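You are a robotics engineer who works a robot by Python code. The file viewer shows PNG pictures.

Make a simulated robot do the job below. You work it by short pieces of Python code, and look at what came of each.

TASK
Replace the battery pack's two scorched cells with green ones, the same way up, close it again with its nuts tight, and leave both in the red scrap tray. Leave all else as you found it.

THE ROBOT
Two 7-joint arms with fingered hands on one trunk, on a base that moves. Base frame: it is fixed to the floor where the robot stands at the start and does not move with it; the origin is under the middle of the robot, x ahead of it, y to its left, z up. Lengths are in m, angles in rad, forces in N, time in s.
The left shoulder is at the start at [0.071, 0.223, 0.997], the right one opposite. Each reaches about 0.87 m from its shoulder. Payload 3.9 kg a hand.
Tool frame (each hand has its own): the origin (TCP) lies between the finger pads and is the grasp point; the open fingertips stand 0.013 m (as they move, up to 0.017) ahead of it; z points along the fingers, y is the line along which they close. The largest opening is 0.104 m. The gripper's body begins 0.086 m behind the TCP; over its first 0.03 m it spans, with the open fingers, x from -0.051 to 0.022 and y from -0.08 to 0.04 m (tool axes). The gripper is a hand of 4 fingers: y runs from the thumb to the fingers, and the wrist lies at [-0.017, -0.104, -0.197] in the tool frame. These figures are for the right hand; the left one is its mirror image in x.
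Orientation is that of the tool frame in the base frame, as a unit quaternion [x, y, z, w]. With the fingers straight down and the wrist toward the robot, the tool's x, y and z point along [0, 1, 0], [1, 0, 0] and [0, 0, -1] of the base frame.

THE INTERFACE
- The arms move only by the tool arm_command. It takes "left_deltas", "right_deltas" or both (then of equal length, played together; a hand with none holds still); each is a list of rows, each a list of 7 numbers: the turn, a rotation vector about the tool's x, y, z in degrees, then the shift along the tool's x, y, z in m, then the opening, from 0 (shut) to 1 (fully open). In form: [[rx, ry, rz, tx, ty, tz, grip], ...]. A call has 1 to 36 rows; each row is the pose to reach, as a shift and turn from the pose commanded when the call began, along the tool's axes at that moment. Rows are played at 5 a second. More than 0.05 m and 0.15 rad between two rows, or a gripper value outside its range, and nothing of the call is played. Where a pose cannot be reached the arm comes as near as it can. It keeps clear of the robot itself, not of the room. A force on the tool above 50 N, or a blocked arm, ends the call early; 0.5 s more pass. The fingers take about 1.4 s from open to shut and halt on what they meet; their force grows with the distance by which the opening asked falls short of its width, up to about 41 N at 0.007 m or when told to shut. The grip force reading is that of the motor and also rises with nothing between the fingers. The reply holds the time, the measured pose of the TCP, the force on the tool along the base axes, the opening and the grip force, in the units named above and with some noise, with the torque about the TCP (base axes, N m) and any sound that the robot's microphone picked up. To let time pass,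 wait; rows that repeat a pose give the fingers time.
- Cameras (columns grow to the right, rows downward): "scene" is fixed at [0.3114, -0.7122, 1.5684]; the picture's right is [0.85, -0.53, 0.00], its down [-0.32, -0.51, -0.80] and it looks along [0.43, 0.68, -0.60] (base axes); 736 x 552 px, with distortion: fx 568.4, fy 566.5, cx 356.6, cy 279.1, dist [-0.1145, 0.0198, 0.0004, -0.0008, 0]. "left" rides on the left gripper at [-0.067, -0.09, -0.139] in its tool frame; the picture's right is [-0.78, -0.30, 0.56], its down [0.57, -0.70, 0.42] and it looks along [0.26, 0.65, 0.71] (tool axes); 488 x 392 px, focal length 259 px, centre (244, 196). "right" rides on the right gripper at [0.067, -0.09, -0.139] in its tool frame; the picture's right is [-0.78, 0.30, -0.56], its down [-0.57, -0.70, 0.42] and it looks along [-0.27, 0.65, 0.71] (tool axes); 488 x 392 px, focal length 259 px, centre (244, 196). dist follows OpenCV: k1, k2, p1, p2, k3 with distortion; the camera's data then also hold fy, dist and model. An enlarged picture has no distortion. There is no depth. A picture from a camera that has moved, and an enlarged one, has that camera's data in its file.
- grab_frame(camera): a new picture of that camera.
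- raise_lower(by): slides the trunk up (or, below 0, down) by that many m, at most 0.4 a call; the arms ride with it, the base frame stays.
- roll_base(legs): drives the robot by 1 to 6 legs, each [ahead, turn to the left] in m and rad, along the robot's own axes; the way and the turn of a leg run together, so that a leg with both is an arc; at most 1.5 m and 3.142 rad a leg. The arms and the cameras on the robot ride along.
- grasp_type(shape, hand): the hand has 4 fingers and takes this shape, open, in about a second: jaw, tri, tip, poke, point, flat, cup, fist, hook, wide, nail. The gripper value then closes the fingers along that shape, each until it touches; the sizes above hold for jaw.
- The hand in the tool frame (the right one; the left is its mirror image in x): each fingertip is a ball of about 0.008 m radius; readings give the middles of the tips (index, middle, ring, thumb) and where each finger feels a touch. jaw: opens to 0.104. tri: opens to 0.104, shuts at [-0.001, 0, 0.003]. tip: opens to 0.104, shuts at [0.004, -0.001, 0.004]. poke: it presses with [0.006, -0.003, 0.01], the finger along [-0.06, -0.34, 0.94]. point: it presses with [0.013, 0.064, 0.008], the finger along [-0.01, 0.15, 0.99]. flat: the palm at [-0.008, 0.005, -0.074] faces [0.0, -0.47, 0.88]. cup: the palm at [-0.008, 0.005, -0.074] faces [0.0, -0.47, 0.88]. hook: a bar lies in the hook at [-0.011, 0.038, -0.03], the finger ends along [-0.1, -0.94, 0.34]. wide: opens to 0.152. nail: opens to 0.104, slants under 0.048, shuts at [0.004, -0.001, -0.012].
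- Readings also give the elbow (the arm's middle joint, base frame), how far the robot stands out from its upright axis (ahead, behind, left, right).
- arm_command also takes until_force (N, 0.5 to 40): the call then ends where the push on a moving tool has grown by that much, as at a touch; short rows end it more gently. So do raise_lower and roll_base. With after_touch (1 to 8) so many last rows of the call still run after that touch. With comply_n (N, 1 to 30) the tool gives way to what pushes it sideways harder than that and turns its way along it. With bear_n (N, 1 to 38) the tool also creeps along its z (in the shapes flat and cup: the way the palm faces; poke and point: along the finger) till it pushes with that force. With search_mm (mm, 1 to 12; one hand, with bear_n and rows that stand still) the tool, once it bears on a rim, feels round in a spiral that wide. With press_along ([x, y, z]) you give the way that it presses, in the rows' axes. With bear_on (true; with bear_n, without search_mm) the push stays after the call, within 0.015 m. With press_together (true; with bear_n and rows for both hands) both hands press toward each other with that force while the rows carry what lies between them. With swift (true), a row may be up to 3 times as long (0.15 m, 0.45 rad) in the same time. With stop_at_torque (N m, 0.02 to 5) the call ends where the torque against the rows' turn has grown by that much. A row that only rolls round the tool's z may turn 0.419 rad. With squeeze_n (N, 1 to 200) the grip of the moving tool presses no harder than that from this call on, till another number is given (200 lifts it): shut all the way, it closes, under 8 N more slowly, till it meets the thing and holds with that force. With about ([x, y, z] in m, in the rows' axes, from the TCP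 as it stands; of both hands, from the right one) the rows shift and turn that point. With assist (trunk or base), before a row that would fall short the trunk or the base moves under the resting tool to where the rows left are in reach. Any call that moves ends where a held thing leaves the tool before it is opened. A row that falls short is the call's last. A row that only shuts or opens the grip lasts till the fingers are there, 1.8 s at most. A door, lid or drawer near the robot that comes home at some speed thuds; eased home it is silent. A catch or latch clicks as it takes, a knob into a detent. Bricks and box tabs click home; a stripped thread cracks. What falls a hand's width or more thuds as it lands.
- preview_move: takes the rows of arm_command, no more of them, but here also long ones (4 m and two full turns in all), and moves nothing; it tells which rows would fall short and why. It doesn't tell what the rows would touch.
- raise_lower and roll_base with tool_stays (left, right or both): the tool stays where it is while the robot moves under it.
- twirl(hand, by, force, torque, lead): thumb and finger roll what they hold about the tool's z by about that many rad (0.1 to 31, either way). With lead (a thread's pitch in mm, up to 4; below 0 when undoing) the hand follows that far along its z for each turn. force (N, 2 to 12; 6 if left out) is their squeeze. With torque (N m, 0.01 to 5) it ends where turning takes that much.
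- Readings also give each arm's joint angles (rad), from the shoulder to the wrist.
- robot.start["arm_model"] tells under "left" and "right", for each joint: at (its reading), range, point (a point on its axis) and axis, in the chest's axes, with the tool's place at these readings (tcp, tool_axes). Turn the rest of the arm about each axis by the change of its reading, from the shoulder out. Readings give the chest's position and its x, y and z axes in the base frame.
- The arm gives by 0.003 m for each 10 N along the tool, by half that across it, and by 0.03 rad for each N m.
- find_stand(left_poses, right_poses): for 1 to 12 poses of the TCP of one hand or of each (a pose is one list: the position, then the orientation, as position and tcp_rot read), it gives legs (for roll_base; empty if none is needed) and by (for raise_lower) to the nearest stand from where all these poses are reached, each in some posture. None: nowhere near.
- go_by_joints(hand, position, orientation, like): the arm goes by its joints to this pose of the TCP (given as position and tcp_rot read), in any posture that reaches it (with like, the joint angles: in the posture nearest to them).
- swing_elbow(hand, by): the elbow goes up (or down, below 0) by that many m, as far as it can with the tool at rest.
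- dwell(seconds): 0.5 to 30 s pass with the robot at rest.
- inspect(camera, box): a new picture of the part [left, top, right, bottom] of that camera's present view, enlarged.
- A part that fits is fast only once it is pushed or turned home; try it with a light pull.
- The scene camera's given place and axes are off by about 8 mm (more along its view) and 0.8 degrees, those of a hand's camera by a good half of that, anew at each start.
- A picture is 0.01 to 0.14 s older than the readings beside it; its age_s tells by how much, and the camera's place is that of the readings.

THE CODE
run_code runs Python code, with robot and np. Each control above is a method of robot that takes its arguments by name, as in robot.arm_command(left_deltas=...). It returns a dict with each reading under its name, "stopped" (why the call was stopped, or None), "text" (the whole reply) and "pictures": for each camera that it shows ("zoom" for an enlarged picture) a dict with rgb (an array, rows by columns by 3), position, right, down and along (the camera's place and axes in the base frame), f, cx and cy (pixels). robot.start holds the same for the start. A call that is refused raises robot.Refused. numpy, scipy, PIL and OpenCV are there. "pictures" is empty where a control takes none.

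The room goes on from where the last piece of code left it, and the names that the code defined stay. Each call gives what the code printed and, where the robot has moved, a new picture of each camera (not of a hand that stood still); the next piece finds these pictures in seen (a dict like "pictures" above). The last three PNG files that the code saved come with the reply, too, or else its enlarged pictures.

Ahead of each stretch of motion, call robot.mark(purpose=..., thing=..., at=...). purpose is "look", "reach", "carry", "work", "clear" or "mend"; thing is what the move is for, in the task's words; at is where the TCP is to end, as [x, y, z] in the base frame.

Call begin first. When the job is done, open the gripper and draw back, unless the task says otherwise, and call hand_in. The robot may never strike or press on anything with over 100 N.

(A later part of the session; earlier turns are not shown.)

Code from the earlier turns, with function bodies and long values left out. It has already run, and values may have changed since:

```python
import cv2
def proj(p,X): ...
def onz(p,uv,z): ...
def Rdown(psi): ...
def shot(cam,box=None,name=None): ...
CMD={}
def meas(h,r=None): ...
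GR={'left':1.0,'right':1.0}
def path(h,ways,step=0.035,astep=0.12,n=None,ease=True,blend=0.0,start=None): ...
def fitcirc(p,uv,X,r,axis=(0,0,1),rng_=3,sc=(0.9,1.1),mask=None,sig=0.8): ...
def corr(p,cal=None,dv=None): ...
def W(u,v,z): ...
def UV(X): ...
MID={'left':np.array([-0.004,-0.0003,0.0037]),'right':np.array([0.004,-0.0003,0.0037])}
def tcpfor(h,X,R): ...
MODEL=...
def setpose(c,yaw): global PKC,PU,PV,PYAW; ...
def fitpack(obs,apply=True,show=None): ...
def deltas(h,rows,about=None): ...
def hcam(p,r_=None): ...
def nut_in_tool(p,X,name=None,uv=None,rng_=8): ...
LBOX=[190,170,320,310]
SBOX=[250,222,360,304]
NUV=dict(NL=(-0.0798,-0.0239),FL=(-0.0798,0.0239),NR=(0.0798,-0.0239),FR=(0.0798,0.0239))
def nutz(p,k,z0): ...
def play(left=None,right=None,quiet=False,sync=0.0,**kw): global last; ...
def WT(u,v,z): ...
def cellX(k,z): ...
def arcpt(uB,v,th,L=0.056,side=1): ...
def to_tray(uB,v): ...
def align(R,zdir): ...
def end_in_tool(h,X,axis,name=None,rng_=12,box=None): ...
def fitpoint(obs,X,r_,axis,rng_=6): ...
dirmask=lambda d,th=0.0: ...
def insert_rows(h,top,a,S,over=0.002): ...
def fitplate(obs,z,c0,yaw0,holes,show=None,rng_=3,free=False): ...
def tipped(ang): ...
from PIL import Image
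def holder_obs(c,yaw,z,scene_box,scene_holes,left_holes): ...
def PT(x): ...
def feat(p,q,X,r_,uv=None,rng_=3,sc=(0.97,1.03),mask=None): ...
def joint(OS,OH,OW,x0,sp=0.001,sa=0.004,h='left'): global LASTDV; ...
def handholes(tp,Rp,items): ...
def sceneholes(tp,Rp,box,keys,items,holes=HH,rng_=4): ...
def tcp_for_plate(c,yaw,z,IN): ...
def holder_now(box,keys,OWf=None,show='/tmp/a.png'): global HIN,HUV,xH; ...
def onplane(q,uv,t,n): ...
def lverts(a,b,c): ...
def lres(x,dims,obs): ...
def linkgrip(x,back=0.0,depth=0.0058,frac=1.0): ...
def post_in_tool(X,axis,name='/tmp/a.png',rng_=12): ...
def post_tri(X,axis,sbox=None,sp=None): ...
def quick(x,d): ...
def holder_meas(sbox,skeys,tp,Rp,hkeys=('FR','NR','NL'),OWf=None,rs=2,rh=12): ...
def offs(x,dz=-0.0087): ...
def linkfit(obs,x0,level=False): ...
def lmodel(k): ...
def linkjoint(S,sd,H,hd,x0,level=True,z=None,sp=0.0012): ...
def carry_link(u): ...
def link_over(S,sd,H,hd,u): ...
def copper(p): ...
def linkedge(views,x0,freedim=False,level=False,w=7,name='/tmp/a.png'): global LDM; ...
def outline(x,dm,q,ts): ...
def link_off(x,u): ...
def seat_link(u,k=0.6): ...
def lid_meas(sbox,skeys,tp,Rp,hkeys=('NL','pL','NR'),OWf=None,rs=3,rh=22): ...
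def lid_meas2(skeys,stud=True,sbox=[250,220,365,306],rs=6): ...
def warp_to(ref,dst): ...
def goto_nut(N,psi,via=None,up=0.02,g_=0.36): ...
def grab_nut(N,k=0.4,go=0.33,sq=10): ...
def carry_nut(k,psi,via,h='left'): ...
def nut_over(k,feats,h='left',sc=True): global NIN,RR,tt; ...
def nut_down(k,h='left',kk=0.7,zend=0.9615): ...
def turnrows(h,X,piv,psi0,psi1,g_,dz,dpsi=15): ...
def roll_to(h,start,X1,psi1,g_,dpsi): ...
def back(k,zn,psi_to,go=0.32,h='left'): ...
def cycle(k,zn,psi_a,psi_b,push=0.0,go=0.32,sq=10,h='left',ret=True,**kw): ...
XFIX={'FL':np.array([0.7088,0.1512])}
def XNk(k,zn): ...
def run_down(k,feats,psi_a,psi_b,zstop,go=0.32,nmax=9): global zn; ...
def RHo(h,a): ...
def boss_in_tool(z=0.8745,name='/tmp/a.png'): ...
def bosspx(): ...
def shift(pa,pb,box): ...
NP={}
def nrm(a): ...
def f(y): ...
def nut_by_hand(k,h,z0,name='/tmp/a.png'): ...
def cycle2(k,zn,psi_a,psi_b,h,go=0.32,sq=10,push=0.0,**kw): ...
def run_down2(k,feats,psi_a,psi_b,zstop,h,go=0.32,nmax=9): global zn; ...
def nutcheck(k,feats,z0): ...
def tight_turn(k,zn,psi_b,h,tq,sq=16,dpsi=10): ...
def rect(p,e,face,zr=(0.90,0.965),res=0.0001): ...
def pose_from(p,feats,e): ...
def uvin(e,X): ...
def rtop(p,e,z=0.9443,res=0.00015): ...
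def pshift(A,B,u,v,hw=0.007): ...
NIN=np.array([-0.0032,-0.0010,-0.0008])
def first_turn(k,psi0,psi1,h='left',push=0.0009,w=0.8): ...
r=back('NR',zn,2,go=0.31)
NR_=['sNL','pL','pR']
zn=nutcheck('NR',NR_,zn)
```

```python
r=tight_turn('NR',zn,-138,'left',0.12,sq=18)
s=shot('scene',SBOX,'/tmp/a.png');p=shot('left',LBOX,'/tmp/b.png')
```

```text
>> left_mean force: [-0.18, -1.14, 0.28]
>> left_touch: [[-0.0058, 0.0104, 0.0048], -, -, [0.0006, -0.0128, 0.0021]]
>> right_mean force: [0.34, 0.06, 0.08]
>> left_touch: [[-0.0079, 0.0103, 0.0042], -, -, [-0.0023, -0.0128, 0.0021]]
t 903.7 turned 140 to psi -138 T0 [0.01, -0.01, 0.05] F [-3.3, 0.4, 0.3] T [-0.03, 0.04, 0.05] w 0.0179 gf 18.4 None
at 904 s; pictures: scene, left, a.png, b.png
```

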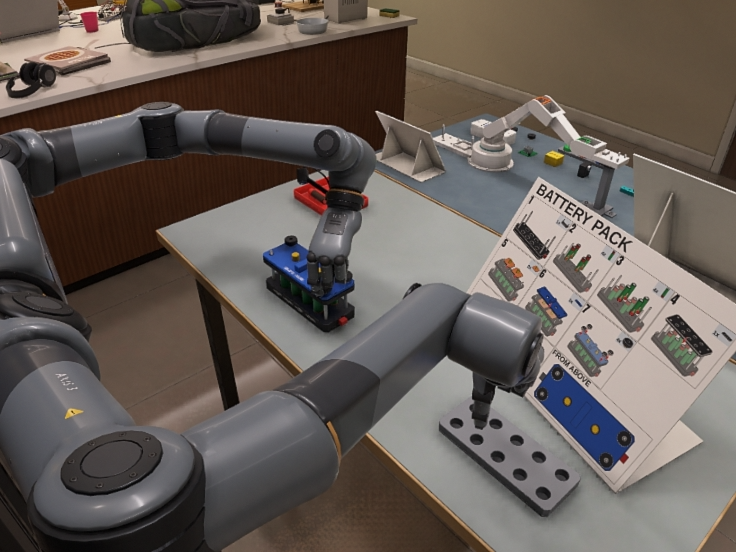

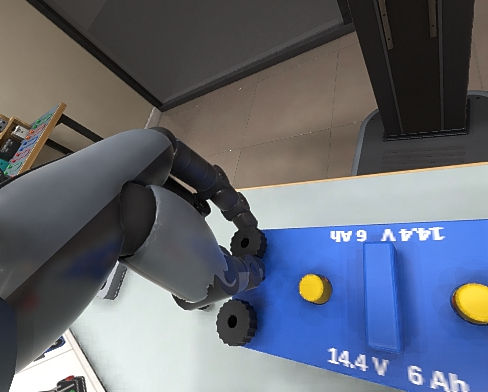

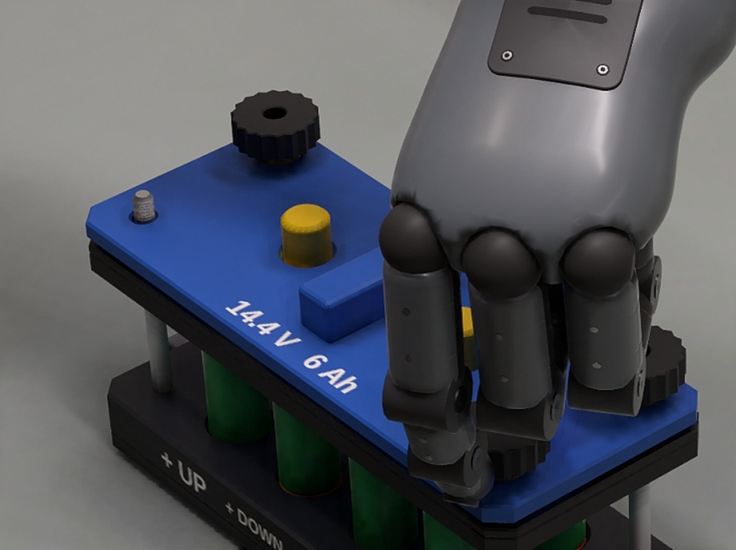

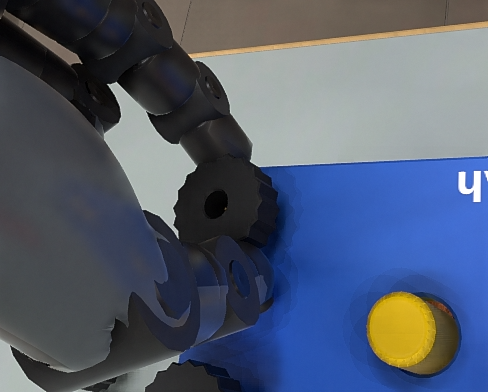

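```python
zn=0.9590
r=back('NR',zn,2,go=0.31);zn=nutcheck('NR',['sNL','pL','FL'],zn)
r=tight_turn('NR',zn,-138,'left',0.12,sq=18)
s=shot('scene',SBOX,'/tmp/a.png')
```

```text
pack [0.7006 0.0679 9.2975] moved mm [-0.6 -0.7] deg -0.45 res [ 0.1  0.2 -0.1  0.4 -0.  -0.6]
   nut top z 0.9600 side off mm 1.17 r 3.29
>> left_mean force: [-0.84, -0.24, 0.04]
>> left_touch: [[-0.0065, 0.0115, 0.003], -, -, [-0.001, -0.0134, 0.0012]]
>> right_mean force: [0.13, 0.01, 0.11]
>> left_touch: [[-0.0084, 0.0115, 0.0037], -, -, [-0.0012, -0.0118, 0.0015]]
>> stopped in row 11 (left hand): the torque grew by the amount asked; the commanded pose is now the measured one
t 911.4 turned 89 to psi -87 T0 [0.02, -0.03, 0.03] F [-1.5, 0.7, 0.0] T [0.0, -0.01, 0.18] w 0.0205 gf 17.8 stopped in row 11 (left hand): the torque grew by the amount asked; the commanded pose is now the measured one
at 911 s; pictures: scene, left, c.png, b.png, a.png
```

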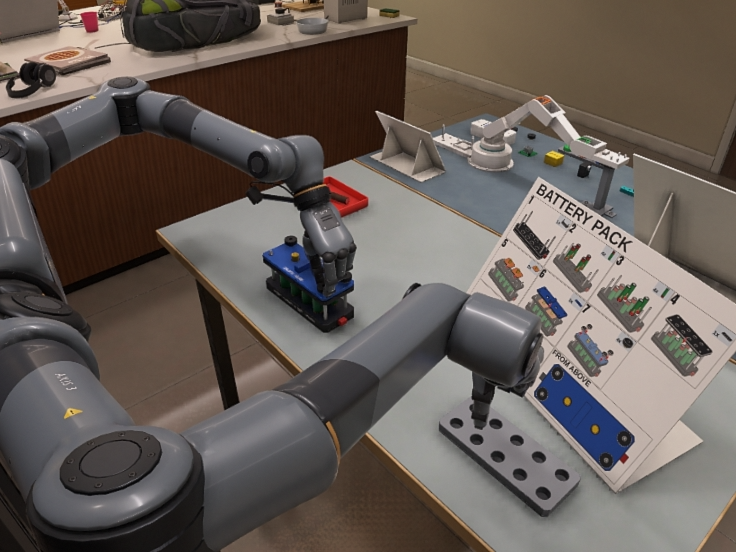

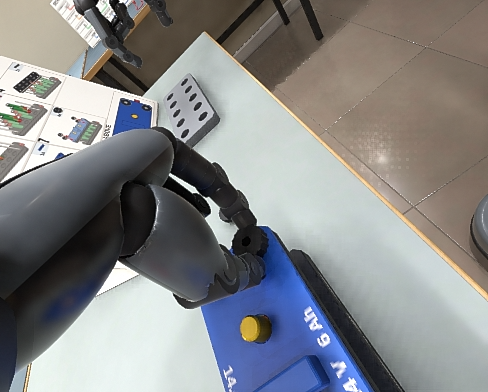

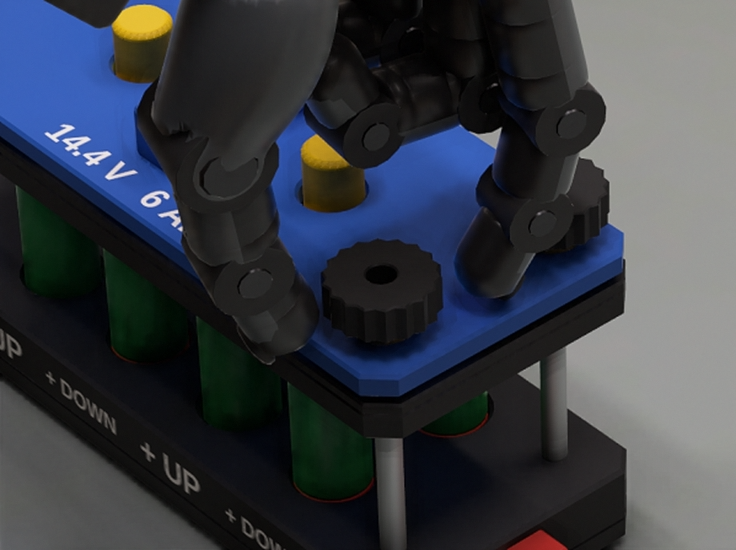

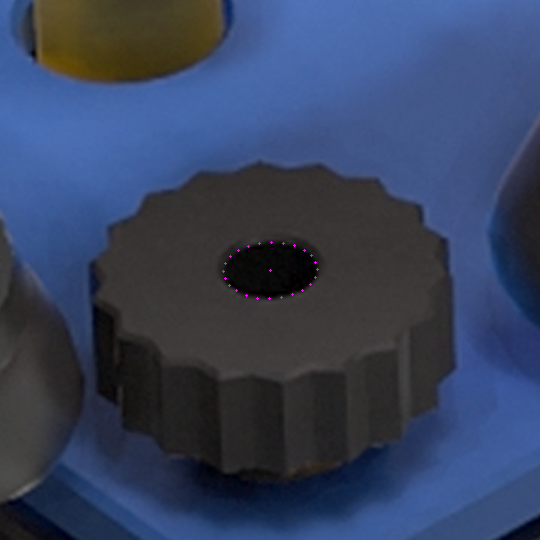

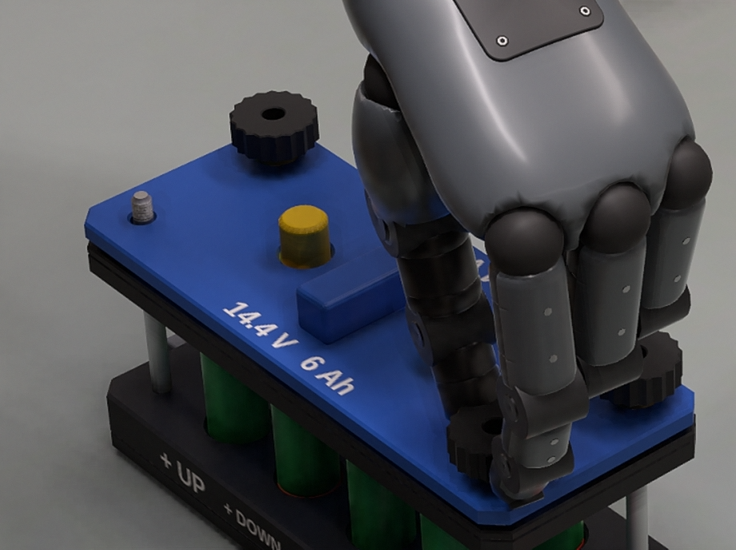

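```python
setpose(np.array([0.7012,0.0686]),9.7)
Sa=shot('scene',SBOX);fitpack([(Sa,{f:None for f in('sNL','pL','FL')})],apply=False)
La=shot('left',[205,200,305,290]);qa=hcam(La)
def nut_angle(p,q,k,z=0.9593,name=None):
    """phase of the 18 teeth, from the rim's top edge, in world axes"""
    X=W(*NUV[k],z-0.0005);c,rr,Q=fitcirc(q,proj(q,X),X,0.0034,rng_=12,sc=(0.97,1.05));X=onz(q,c,z-0.0005);X[2]=z
    res=0.00008;U,V=np.meshgrid(np.arange(-0.016,0.016,res),np.arange(0.016,-0.016,-res))
    uv=proj(q,np.stack([X[0]+V,X[1]-U,0*U+z],-1).reshape(-1,3)).reshape(*U.shape,2).astype(np.float32)
    im=cv2.remap((255*(p['rgb']/255.)**0.5).astype(np.uint8),uv[...,0],uv[...,1],cv2.INTER_CUBIC)
    return im
Ia=nut_angle(La,qa,'NR')
def more(k,deg,h='left',sq=25,n=3,tq=0.15):
    p0,R0=CMD[h];psi0=np.degrees(np.arctan2(R0[1,1],R0[0,1]));X=p0+R0@MID[h]
    rows=[(tcpfor(h,X,Rdown(psi0-deg*(i+1)/n)),Rdown(psi0-deg*(i+1)/n),0.0) for i in range(n)]
    r=play(**{h:rows},about=[float(x) for x in MID[h]],quiet=True,stop_at_torque=tq,squeeze_n=sq)
    R=meas(h)[1];print('t',r['time_s'],'psi %.1f'%np.degrees(np.arctan2(R[1,1],R[0,1])),'F',r[h+'_ft_force'],'T',r[h+'_wrist_torque'],'w',r[h+'_gripper_width'],'gf',r[h+'_gripper_force'],r['stopped']);return r
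R=meas('left')[1];print(np.degrees(np.arctan2(R[1,1],R[0,1])))
r=more('NR',10)
Sb=shot('scene',SBOX,'/tmp/b.png');fitpack([(Sb,{f:None for f in('sNL','pL','FL')})],apply=False)
Lb=shot('left',[205,200,305,290]);Ib=nut_angle(Lb,hcam(Lb),'NR')
Image.fromarray(np.hstack([Ia,Ib])).resize((1400,700),Image.BICUBIC).save('/tmp/a.png')
```

```text
pack [0.7008 0.0686 9.3941] moved mm [-0.4  0. ] deg -0.31 res [ 0.  -0.1  0.   0.  -0.   0. ]
-87.13569325475866
>> left_touch: [[-0.008, 0.0131, 0.0043], -, -, [-0.0028, -0.0112, 0.002]]
t 912.3 psi -97.1 F [-2.9, -0.5, -0.1] T [-0.04, 0.04, 0.27] w 0.0192 gf 24.9 None
pack [0.7009 0.0686 9.3924] moved mm [-0.3  0. ] deg -0.31 res [ 0.  -0.1  0.   0.  -0.   0. ]
at 912 s; pictures: scene, left, b.png, a.png
```

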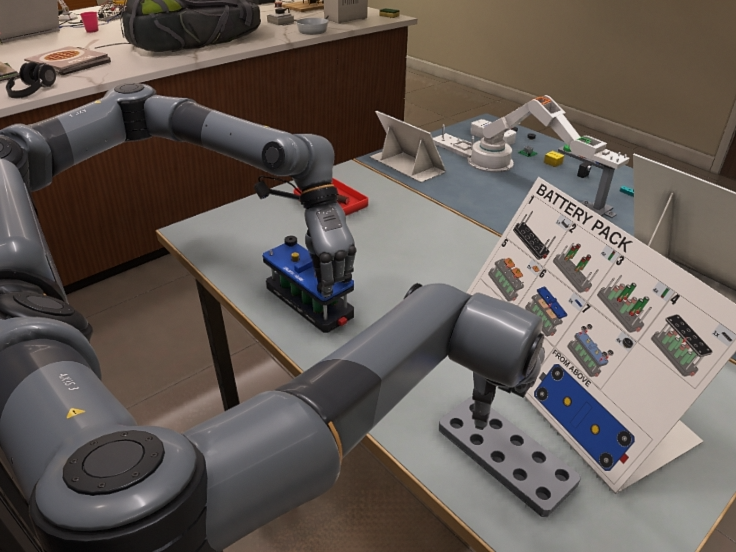

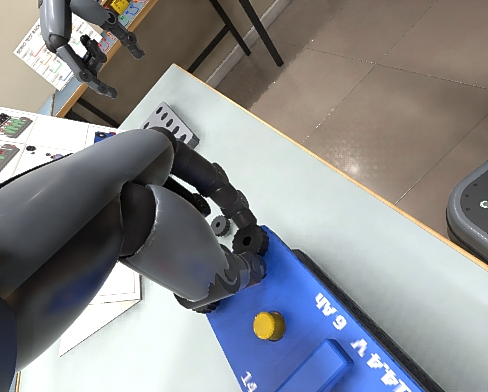

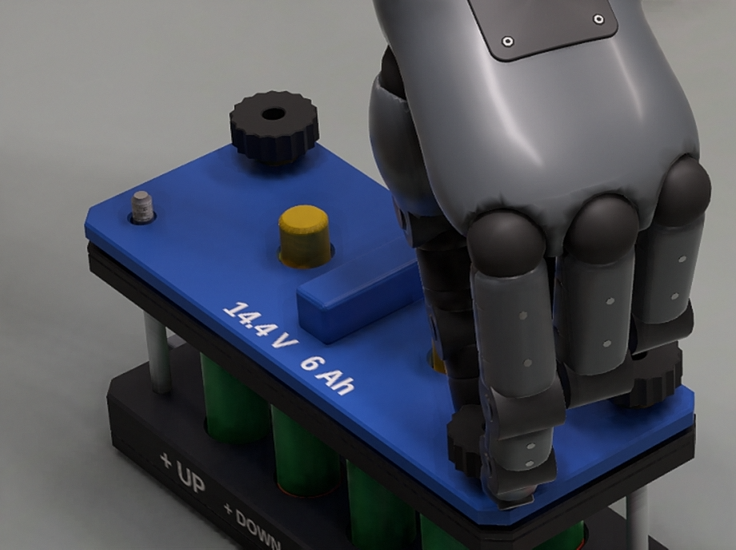

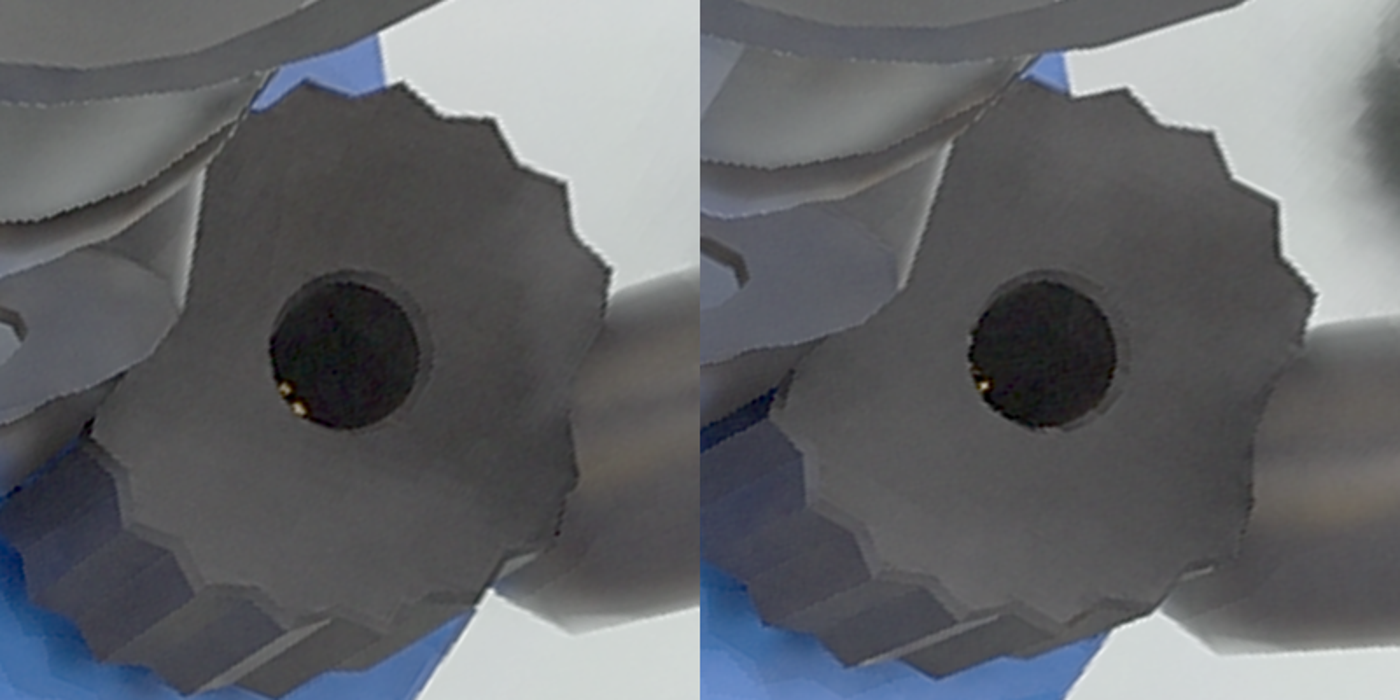

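```python
setpose(np.array([0.7009,0.0686]),9.4)
robot.mark(purpose='clear',thing='nut',at=[0.70,-0.03,0.99])
p0,R0=CMD['left']
r=play(left=[(p0,R0,0.31),(p0+[0,0,0.012],R0,0.31)],quiet=True,squeeze_n=10)
N4=NP['FR'];R=Rdown(0);g0=tcpfor('left',[N4[0],N4[1],N4[2]-0.0035],R)
rows=path('left',[(p0+[0.003,-0.008,0.034],Rdown(-85),0.33),(np.array([0.738,-0.10,0.975]),Rdown(-30),0.36),(g0+[0,0,0.05],Rdown(-4),0.36),(g0+[0,0,0.024],R,0.36)],astep=0.135,blend=0.6)+[(g0+[0,0,0.02],R,0.36)]
pv=robot.preview_move(left_deltas=deltas('left',rows))['text'];print(len(rows),pv);assert pv.startswith('every')
robot.mark(purpose='reach',thing='nut',at=[float(v) for v in g0])
r=play(left=rows)
P=nut_in_tool(shot('left',LBOX),N4,'/tmp/a.png',rng_=20)
s=shot('scene',SBOX,'/tmp/b.png')
```

```text
15 every row is in reach
left fingertips at the last pose, as now bent (base frame): [[0.767, -0.126, 0.889], [0.741, -0.106, 0.939], [0.738, -0.087, 0.947], [0.719, -0.117, 0.89]]
left err mm [-1.  -0.4 -0.6] deg [-0.08  0.24 -0.49]
left [ 0.7444 -0.1165  0.8941] F [0.1, -0.2, -0.1] T [0.0, 0.02, 0.0] w 0.0373 gf 0.1 q [1.48, 0.417, -1.613, 1.641, 0.813, -1.264, 1.74]
stopped: None t 917.5
nut top seen at [ 0.7455 -0.1201  0.8745] r 3.21 off mm [0.8 0.1 0. ] in tool [-3.7  1.9 20. ]
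at 918 s; pictures: scene, left, a.png, b.png
```

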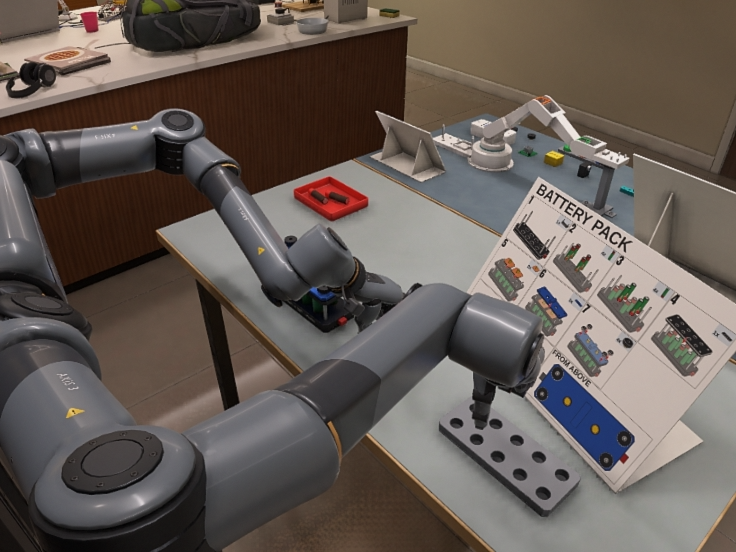

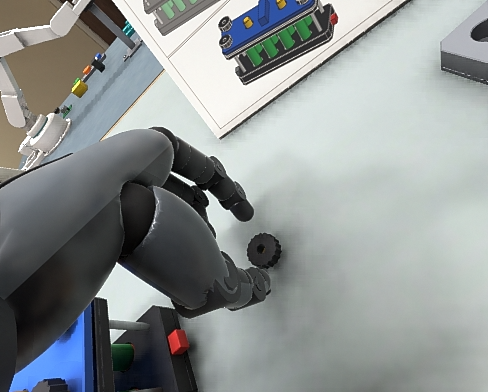

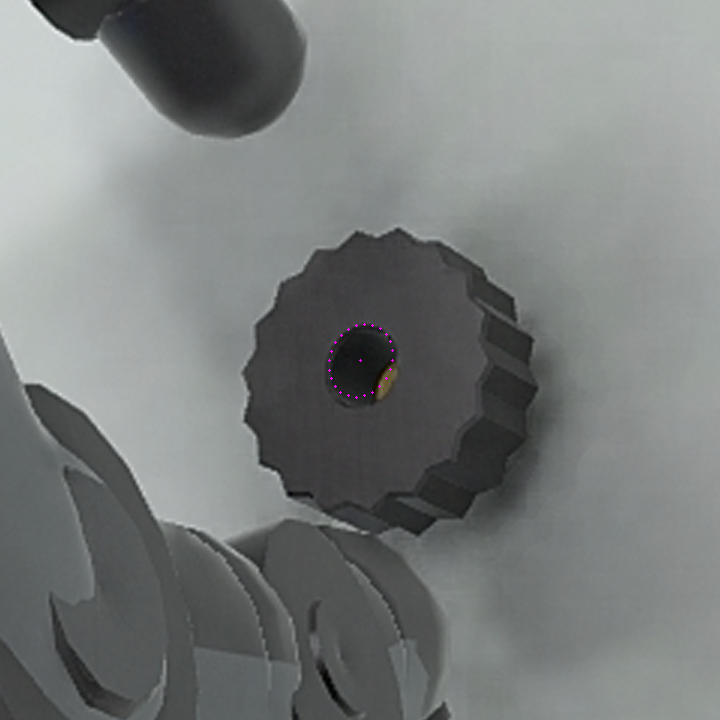

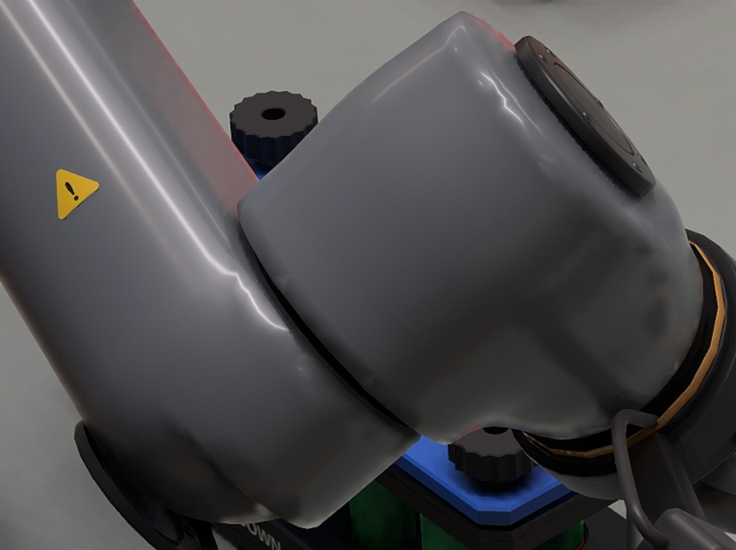

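```python
r=grab_nut(np.array([0.7455,-0.1202,0.8742]),k=0.5)
assert r and r.get('left_touch') and r['left_touch'][0] and r['left_touch'][3]
NIN=np.array([-0.0030,0.0,-0.0004])
p0=CMD['left'][0]
r=carry_nut('NL',0,[(p0+[-0.002,0.002,0.065],None,None),(np.array([0.73,-0.075,0.988]),None,None),(np.array([0.672,0.12,0.988]),None,None)])
s=shot('scene',SBOX,'/tmp/b.png')
```

```text
left err mm [-1.4 -0.9 -1.9] deg [-0.08  0.24 -0.57]
left [ 0.7448 -0.117   0.8725] F [0.5, -0.1, -0.3] T [0.01, 0.01, -0.01] w 0.0348 gf 0.1 q [1.456, 0.389, -1.649, 1.595, 0.782, -1.223, 1.756]
stopped: None t 918.7
nut top seen at [ 0.7436 -0.121   0.8742] r 3.37 off mm [-1.9 -0.8  0. ] in tool [-3.7 -1.5 -1.3]
e [ 0.4 -0.8 -1.5] None
left err mm [-0.3  0.  -2.1] deg [-0.08  0.24 -0.57]
left [ 0.7454 -0.1158  0.8732] F [0.3, 0.2, -0.4] T [-0.01, -0.02, -0.02] w 0.0209 gf 10.1 q [1.456, 0.393, -1.648, 1.6, 0.782, -1.227, 1.758]
stopped: None t 920.7
>> left_touch: [[-0.006, 0.0108, 0.0037], -, -, [-0.0007, -0.0133, 0.0017]]
[[-0.006, 0.0108, 0.0037], None, None, [-0.0007, -0.0133, 0.0017]] [[-0.0081, 0.0152, 0.0037], [0.0106, -0.0031, -0.0545], [0.0297, -0.0072, -0.0621], [0.0012, -0.0196, 0.0024]]
nut top seen at [ 0.745  -0.1191  0.8742] r 3.30 off mm [-0.5  1.1  0. ] in tool [-3.2 -0.8 -0.9]
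[[ 0.7457 -0.1158  0.8813]
 [ 0.7451 -0.1152  0.899 ]
 [ 0.7438 -0.1133  0.9282]
 [ 0.7398 -0.1026  0.9537]
 [ 0.7334 -0.0844  0.9756]
 [ 0.726  -0.0613  0.9872]
 [ 0.7176 -0.0333  0.988 ]
 [ 0.7092 -0.0049  0.988 ]
 [ 0.7007  0.0234  0.988 ]
 [ 0.6923  0.0518  0.988 ]
 [ 0.6839  0.0801  0.988 ]
 [ 0.6755  0.1083  0.9873]
 [ 0.6676  0.135   0.9801]
 [ 0.6643  0.1464  0.9741]
 [ 0.6643  0.1464  0.9701]]
left err mm [-0.5 -0.1 -2.2] deg [-0.08  0.24 -0.57]
left [0.6638 0.1463 0.9679] F [-0.3, 0.3, 0.6] T [0.0, 0.0, 0.02] w 0.0209 gf 10.4 q [1.361, 1.445, -1.55, 2.468, 0.775, -1.148, 1.562]
stopped: None t 924.2
>> left_touch: [[-0.0071, 0.0093, 0.0038], -, -, [-0.0023, -0.0137, 0.002]]
[[-0.0071, 0.0093, 0.0038], None, None, [-0.0023, -0.0137, 0.002]]
at 924 s; pictures: scene, left, a.png, b.png
```

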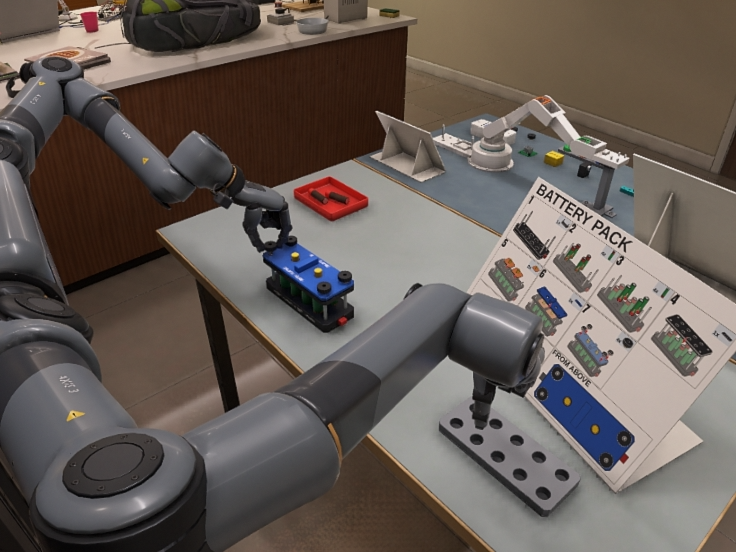

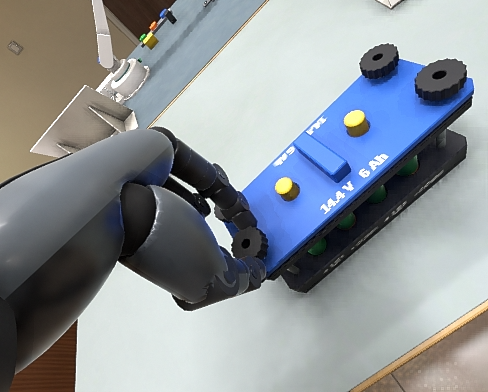

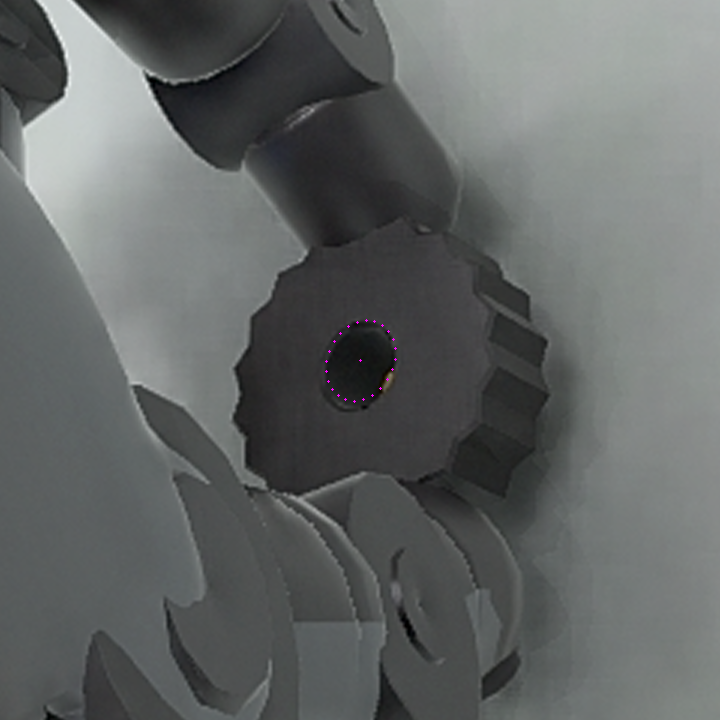

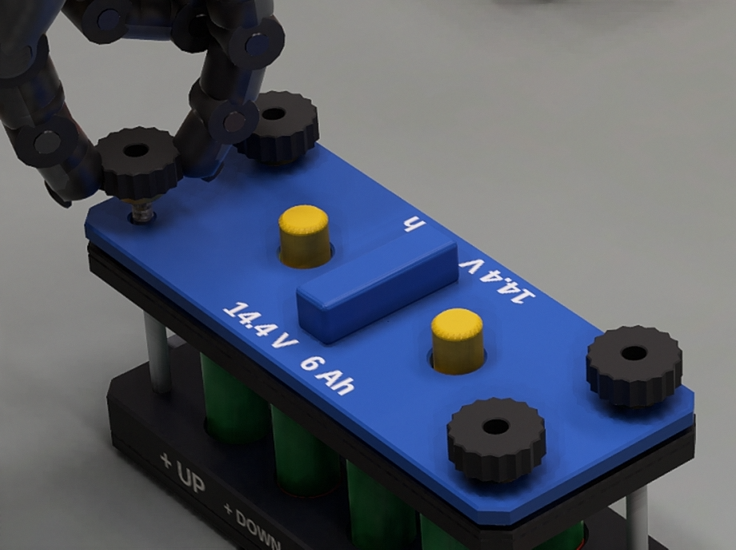

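```python
MODEL['NR']=(*NUV['NR'],0.9588,0.0032);MODEL['FR']=(*NUV['FR'],0.9591,0.0032)
fitpack([(s,{f:None for f in('FL','FR','NR')})]);print([ (k,nutz(s,k,0.959).round(4)) for k in('FL','FR','NR')])
qS=corr(s)
for k in('pL','pR'):
    m=MODEL[k];X=W(*m[:3]);c,rr,Q=fitcirc(qS,proj(qS,X),X,m[3],rng_=4,sc=(0.97,1.03));uv=np.array(UV(onz(qS,c,m[2])))[:2];print(k,((uv-m[:2])*1000).round(2));MODEL[k]=(uv[0],uv[1],m[2],m[3])
NIN=np.array([-0.0032,-0.0008,-0.0008])
P=nut_over('NL',['pL','pR','FR'])
off=np.array(UV(P))[:2]-NUV['NL'];assert np.linalg.norm(off)<0.004 and 0.966<P[2]<0.975
```

```text
pack [0.7011 0.0687 9.5161] moved mm [0.2 0.1] deg 0.12 res [ 0.  -0.1 -0.1 -0.   0.1  0.1]
[('FL', array([-0.0798,  0.0239,  0.959 ])), ('FR', array([0.0798, 0.0239, 0.959 ])), ('NR', array([ 0.0798, -0.0239,  0.9589]))]
pL [ 0.05 -0.29]
pR [ 0.05 -0.19]
true tcp [0.6649 0.1457 0.968 ] - cmd mm [ 0.6 -0.7 -2.1] deg [-0.02  0.29 -0.7 ] - reading [ 1.1 -0.6  0.1] res mm [-0.03 -0.04  0.01  0.02  0.01 -0.  ]
nut top [0.6641 0.1426 0.9678] gap [0.0001 0.0001] off stud u,v [ 0.8 -0.5] in tool [-3.  -0.8  0.2]
at 924 s; pictures: c.png, a.png
```

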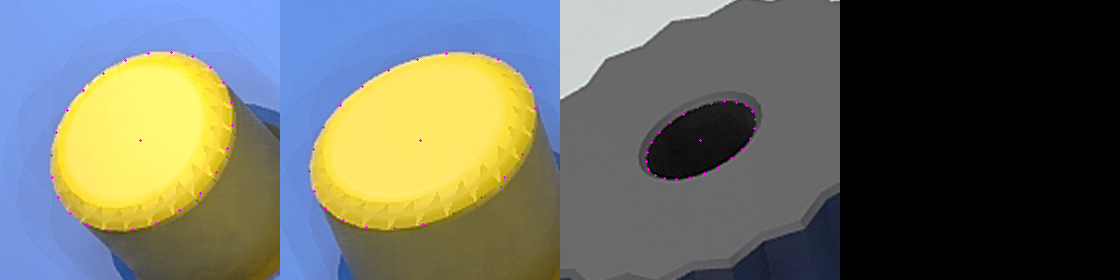

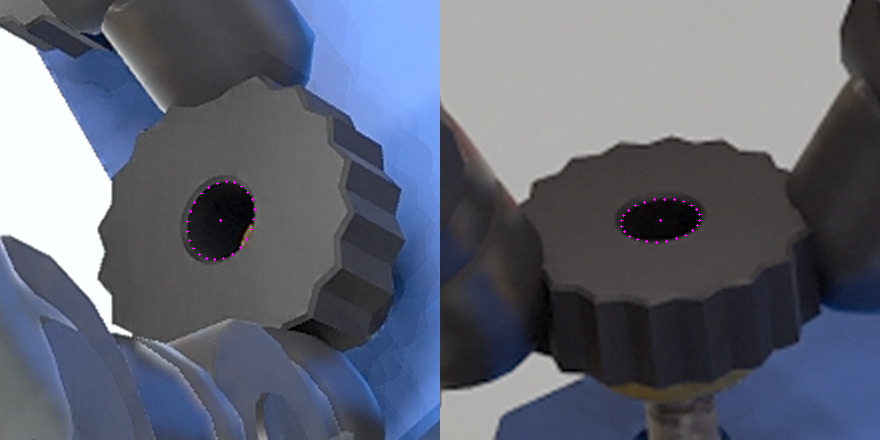

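```python
r=nut_down('NL',kk=0.6)
P=nut_over('NL',['pL','pR','FR'])
```

```text
left err mm [0.4 0.1 0. ] deg [ 0.    0.16 -0.57]
left [0.6656 0.1466 0.9617] F [-1.0, 0.0, 2.4] T [-0.01, 0.0, -0.01] w 0.021 gf 9.9 q [1.347, 1.44, -1.555, 2.461, 0.754, -1.141, 1.566]
stopped: None t 925.5
>> left_touch: [[-0.0073, 0.0101, 0.0039], -, -, [-0.002, -0.0139, 0.0014]]
[[-0.0073, 0.0101, 0.0039], None, None, [-0.002, -0.0139, 0.0014]]
true tcp [0.6655 0.1469 0.9625] - cmd mm [0.3 0.4 0.9] deg [ 0.06  0.15 -0.69] - reading [-0.1  0.3  0.8] res mm [-0.03 -0.02  0.02  0.01  0.01 -0.  ]
nut top [0.6644 0.1437 0.9628] gap [0.0001 0.0001] off stud u,v [-0.2  0.1] in tool [-3.2 -1.1 -0.3]
at 925 s; pictures: scene, left, c.png, a.png
```

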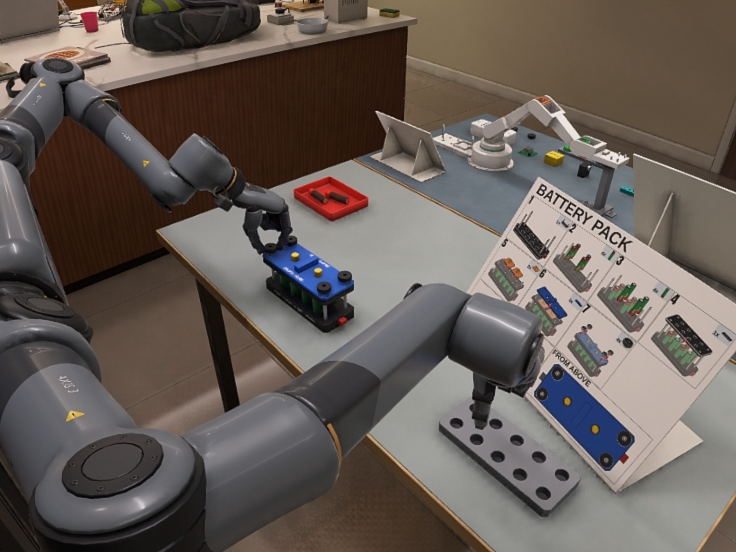

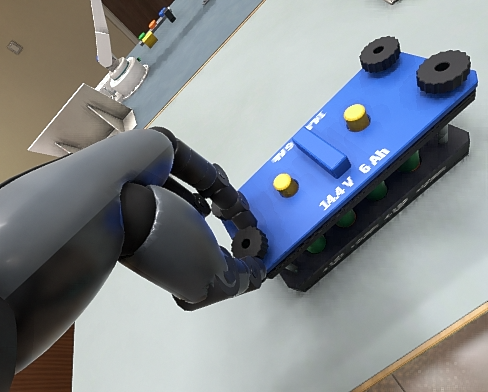

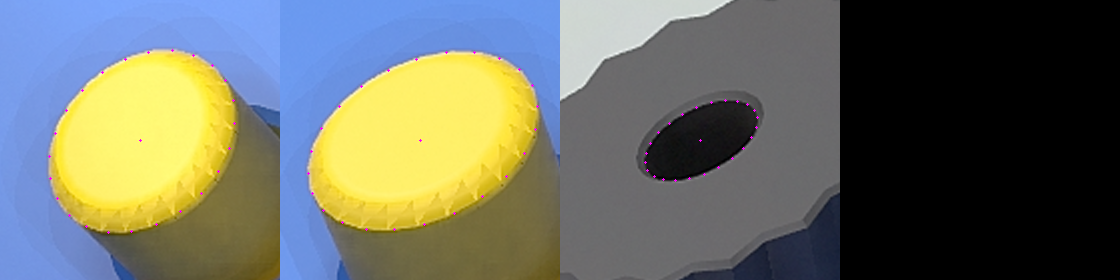

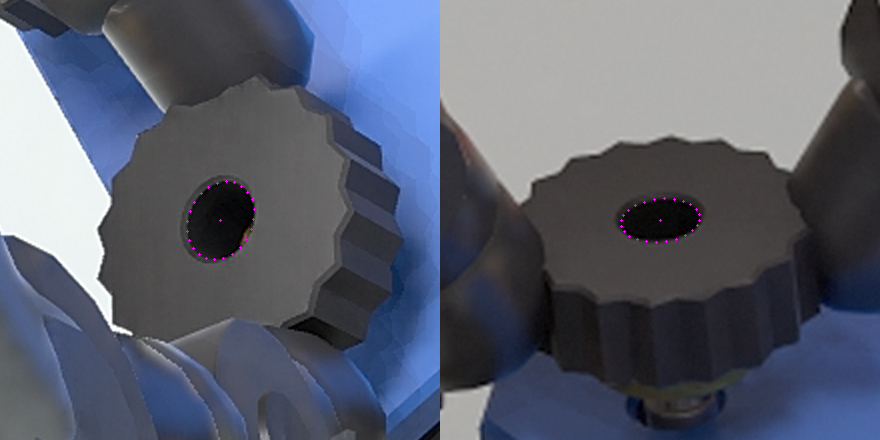

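```python
r=first_turn('NL',0,-136,push=0.0);assert not r['stopped']
XFIX['NL']=W(*NUV['NL'],0)[:2];zn=0.9625
r=back('NL',zn,0,go=0.31);print(r['stopped'],r['left_ft_force'],r.get('left_touch'),r['left_joint angles'])
NL_=['pL','pR','FR','NR'];zn=nutcheck('NL',NL_,zn)
if 0.962<zn<0.963: run_down('NL',NL_,0,-136,0.9597,go=0.31,nmax=3)
```

```text
pivot off stud [-0.2 -0.4  0. ]
left err mm [-0.   0.1  1.7] deg [-0.59  0.37 -0.16]
left [0.666  0.1404 0.963 ] F [-1.1, 0.8, 0.9] T [0.04, 0.02, 0.0] w 0.0181 gf 10.1 q [1.377, 1.1, -1.306, 1.689, 2.304, -1.461, -1.58]
stopped: None t 928.0
>> left_touch: [[-0.0067, 0.0109, 0.0039], -, -, [-0.0008, -0.0124, 0.0029]]
None [1.0, 1.1, 0.4] None [1.248, 1.428, -1.484, 2.454, 0.717, -1.161, 1.559]
pack [0.7012 0.0688 9.4095] moved mm [0.  0.1] deg -0.11 res [ 0.  -0.  -0.  -0.  -0.  -0.   0.   0.1]
   nut top z 0.9624 side off mm 0.10 r 3.28
t 937.4 F [-0.1, 0.0, -0.2] T [0.01, 0.01, -0.01] w 0.0326 None err [ 1.1  1.5 -0.2]
pack [0.7012 0.0688 9.3946] moved mm [0. 0.] deg -0.01 res [ 0.  -0.  -0.  -0.  -0.  -0.   0.   0.1]
   nut top z 0.9620 side off mm 0.12 r 3.28
   sank 0.40
t 943.4 F [0.3, -0.2, -0.2] T [0.02, 0.03, 0.01] w 0.0316 None err [ 0.9  0.  -0.9]
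pack [0.7012 0.0688 9.37  ] moved mm [0. 0.] deg -0.02 res [ 0.  -0.  -0.  -0.  -0.  -0.   0.   0.1]
   nut top z 0.9616 side off mm 0.12 r 3.28
   sank 0.34
t 949.5 F [0.2, -0.4, -0.4] T [-0.02, 0.01, 0.01] w 0.0296 None err [2.6 1.6 0.3]
pack [0.7015 0.0691 9.1449] moved mm [0.3 0.2] deg -0.23 res [ 0.  -0.  -0.   0.  -0.  -0.1  0.   0.1]
   nut top z 0.9613 side off mm 0.07 r 3.31
   sank 0.35
at 950 s; pictures: scene, left, c.png, b.png
```

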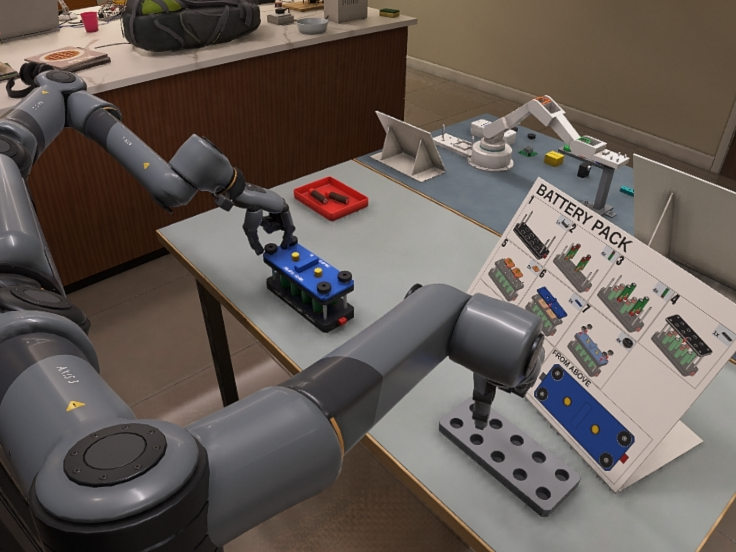

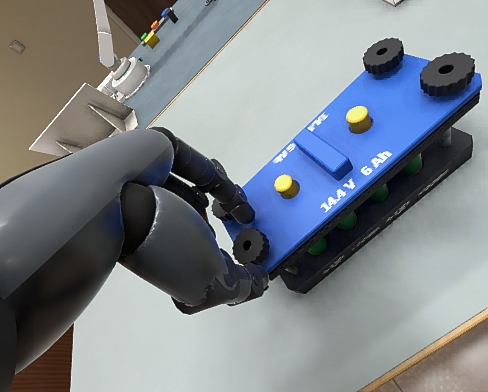

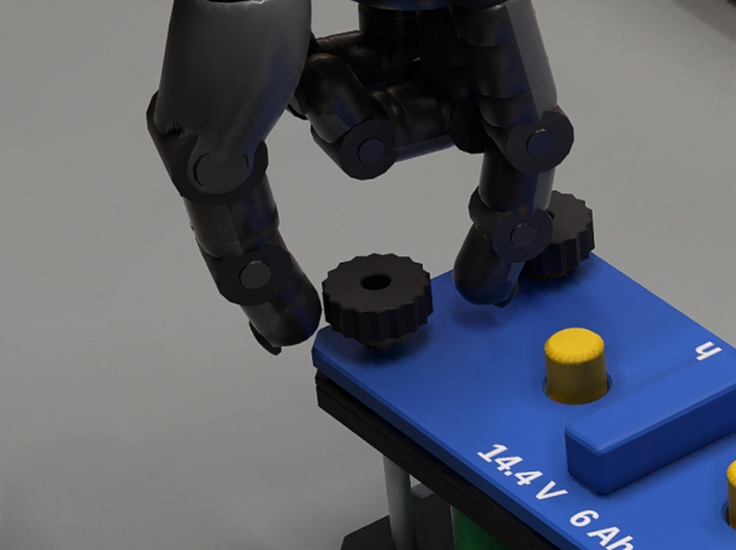

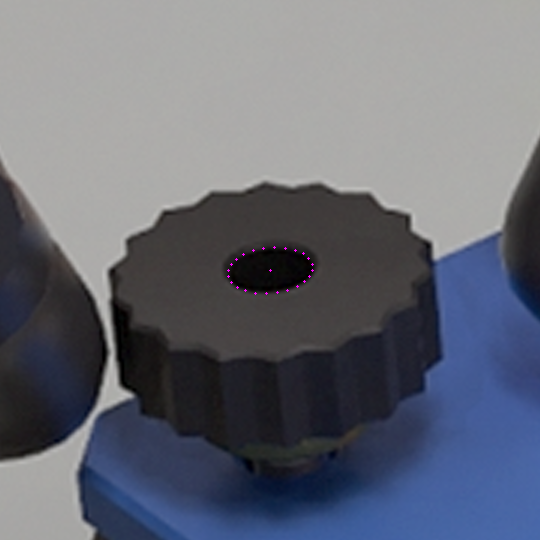

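```python
run_down('NL',NL_,0,-136,0.9596,go=0.31,nmax=4)
for i in range(4):
    r=tight_turn('NL',zn,-136,'left',0.13,sq=18)
    if r['stopped']:break
    r=back('NL',zn-0.00037,0,go=0.31);zn=nutcheck('NL',NL_,zn-0.00037)
s=shot('scene',SBOX,'/tmp/a.png')
```

```text
t 955.6 F [0.9, 0.2, -0.1] T [0.01, -0.01, -0.01] w 0.0308 None err [ 0.   1.1 -0.3]
pack [0.7023 0.0695 8.4809] moved mm [0.8 0.5] deg -0.66 res [ 0.  -0.  -0.  -0.  -0.  -0.1  0.1  0.1]
   nut top z 0.9610 side off mm 0.27 r 3.28
   sank 0.27
t 961.6 F [0.2, 0.0, 0.2] T [0.02, 0.0, 0.01] w 0.032 None err [-0.1  0.8 -0. ]
pack [0.7023 0.0695 8.5109] moved mm [-0. -0.] deg 0.03 res [ 0.  -0.  -0.1 -0.  -0.  -0.1  0.1  0.1]
   nut top z 0.9607 side off mm 0.26 r 3.29
   sank 0.36
t 967.5 F [-0.7, 0.3, 0.2] T [0.02, -0.04, -0.01] w 0.0311 None err [2.4 1.3 1. ]
pack [0.7023 0.0695 8.5074] moved mm [ 0. -0.] deg -0.00 res [ 0.  -0.  -0.1 -0.  -0.  -0.1  0.1  0.1]
   nut top z 0.9603 side off mm 0.23 r 3.31
   sank 0.36
t 973.6 F [-0.9, 0.1, 0.3] T [0.01, -0.03, -0.03] w 0.0321 None err [0.2 2.  0.2]
pack [0.702  0.0693 8.7433] moved mm [-0.3 -0.2] deg 0.24 res [ 0.  -0.  -0.  -0.  -0.  -0.   0.   0.1]
   nut top z 0.9599 side off mm 0.12 r 3.32
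   sank 0.41
>> left_mean force: [-0.43, -0.64, 0.14]
>> left_touch: [[-0.0073, 0.011, 0.0037], -, -, [0.0014, -0.0117, 0.0013]]
>> right_mean force: [0.13, -0.09, 0.13]
>> left_touch: [[-0.0067, 0.0111, 0.0038], -, -, [-0.0004, -0.0121, 0.0021]]
t 978.4 turned 136 to psi -136 T0 [0.01, 0.0, 0.05] F [-0.7, 1.3, 0.1] T [0.0, 0.0, 0.01] w 0.0194 gf 17.7 None
pack [0.7019 0.0693 8.7856] moved mm [-0. -0.] deg 0.04 res [ 0.  -0.  -0.  -0.  -0.  -0.   0.   0.1]
   nut top z 0.9595 side off mm 0.11 r 3.29
>> left_mean force: [0.01, -0.46, 0.01]
>> left_touch: [[-0.0071, 0.0099, 0.0045], -, -, [0.0006, -0.0131, 0.0026]]
>> right_mean force: [-0.01, 0.17, 0.05]
>> left_touch: [[-0.0071, 0.0096, 0.0039], -, -, [-0.0017, -0.0125, 0.003]]
t 986.4 turned 136 to psi -136 T0 [-0.03, -0.04, 0.05] F [-1.6, 2.2, 1.1] T [-0.02, 0.03, 0.03] w 0.0186 gf 17.7 None
pack [0.7022 0.0694 8.6098] moved mm [0.2 0.1] deg -0.18 res [ 0.  -0.1 -0.1  0.  -0.  -0.   0.1  0.1]
   nut top z 0.9591 side off mm 0.23 r 3.30
>> left_mean force: [-0.37, -0.46, 0.35]
>> left_touch: [[-0.0077, 0.0098, 0.0034], -, -, [-0.0007, -0.0131, 0.0014]]
>> right_mean force: [-0.06, 0.07, 0.19]
>> left_touch: [[-0.0076, 0.0105, 0.0041], -, -, [-0.002, -0.0135, 0.0024]]
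>> stopped in row 12 (left hand): the torque grew by the amount asked; the commanded pose is now the measured one
t 993.8 turned 96 to psi -96 T0 [-0.03, 0.02, 0.04] F [1.7, -0.2, -0.2] T [-0.02, -0.04, 0.11] w 0.0188 gf 18.2 stopped in row 12 (left hand): the torque grew by the amount asked; the commanded pose is now the measured one
at 994 s; pictures: scene, left, c.png, b.png, a.png
```

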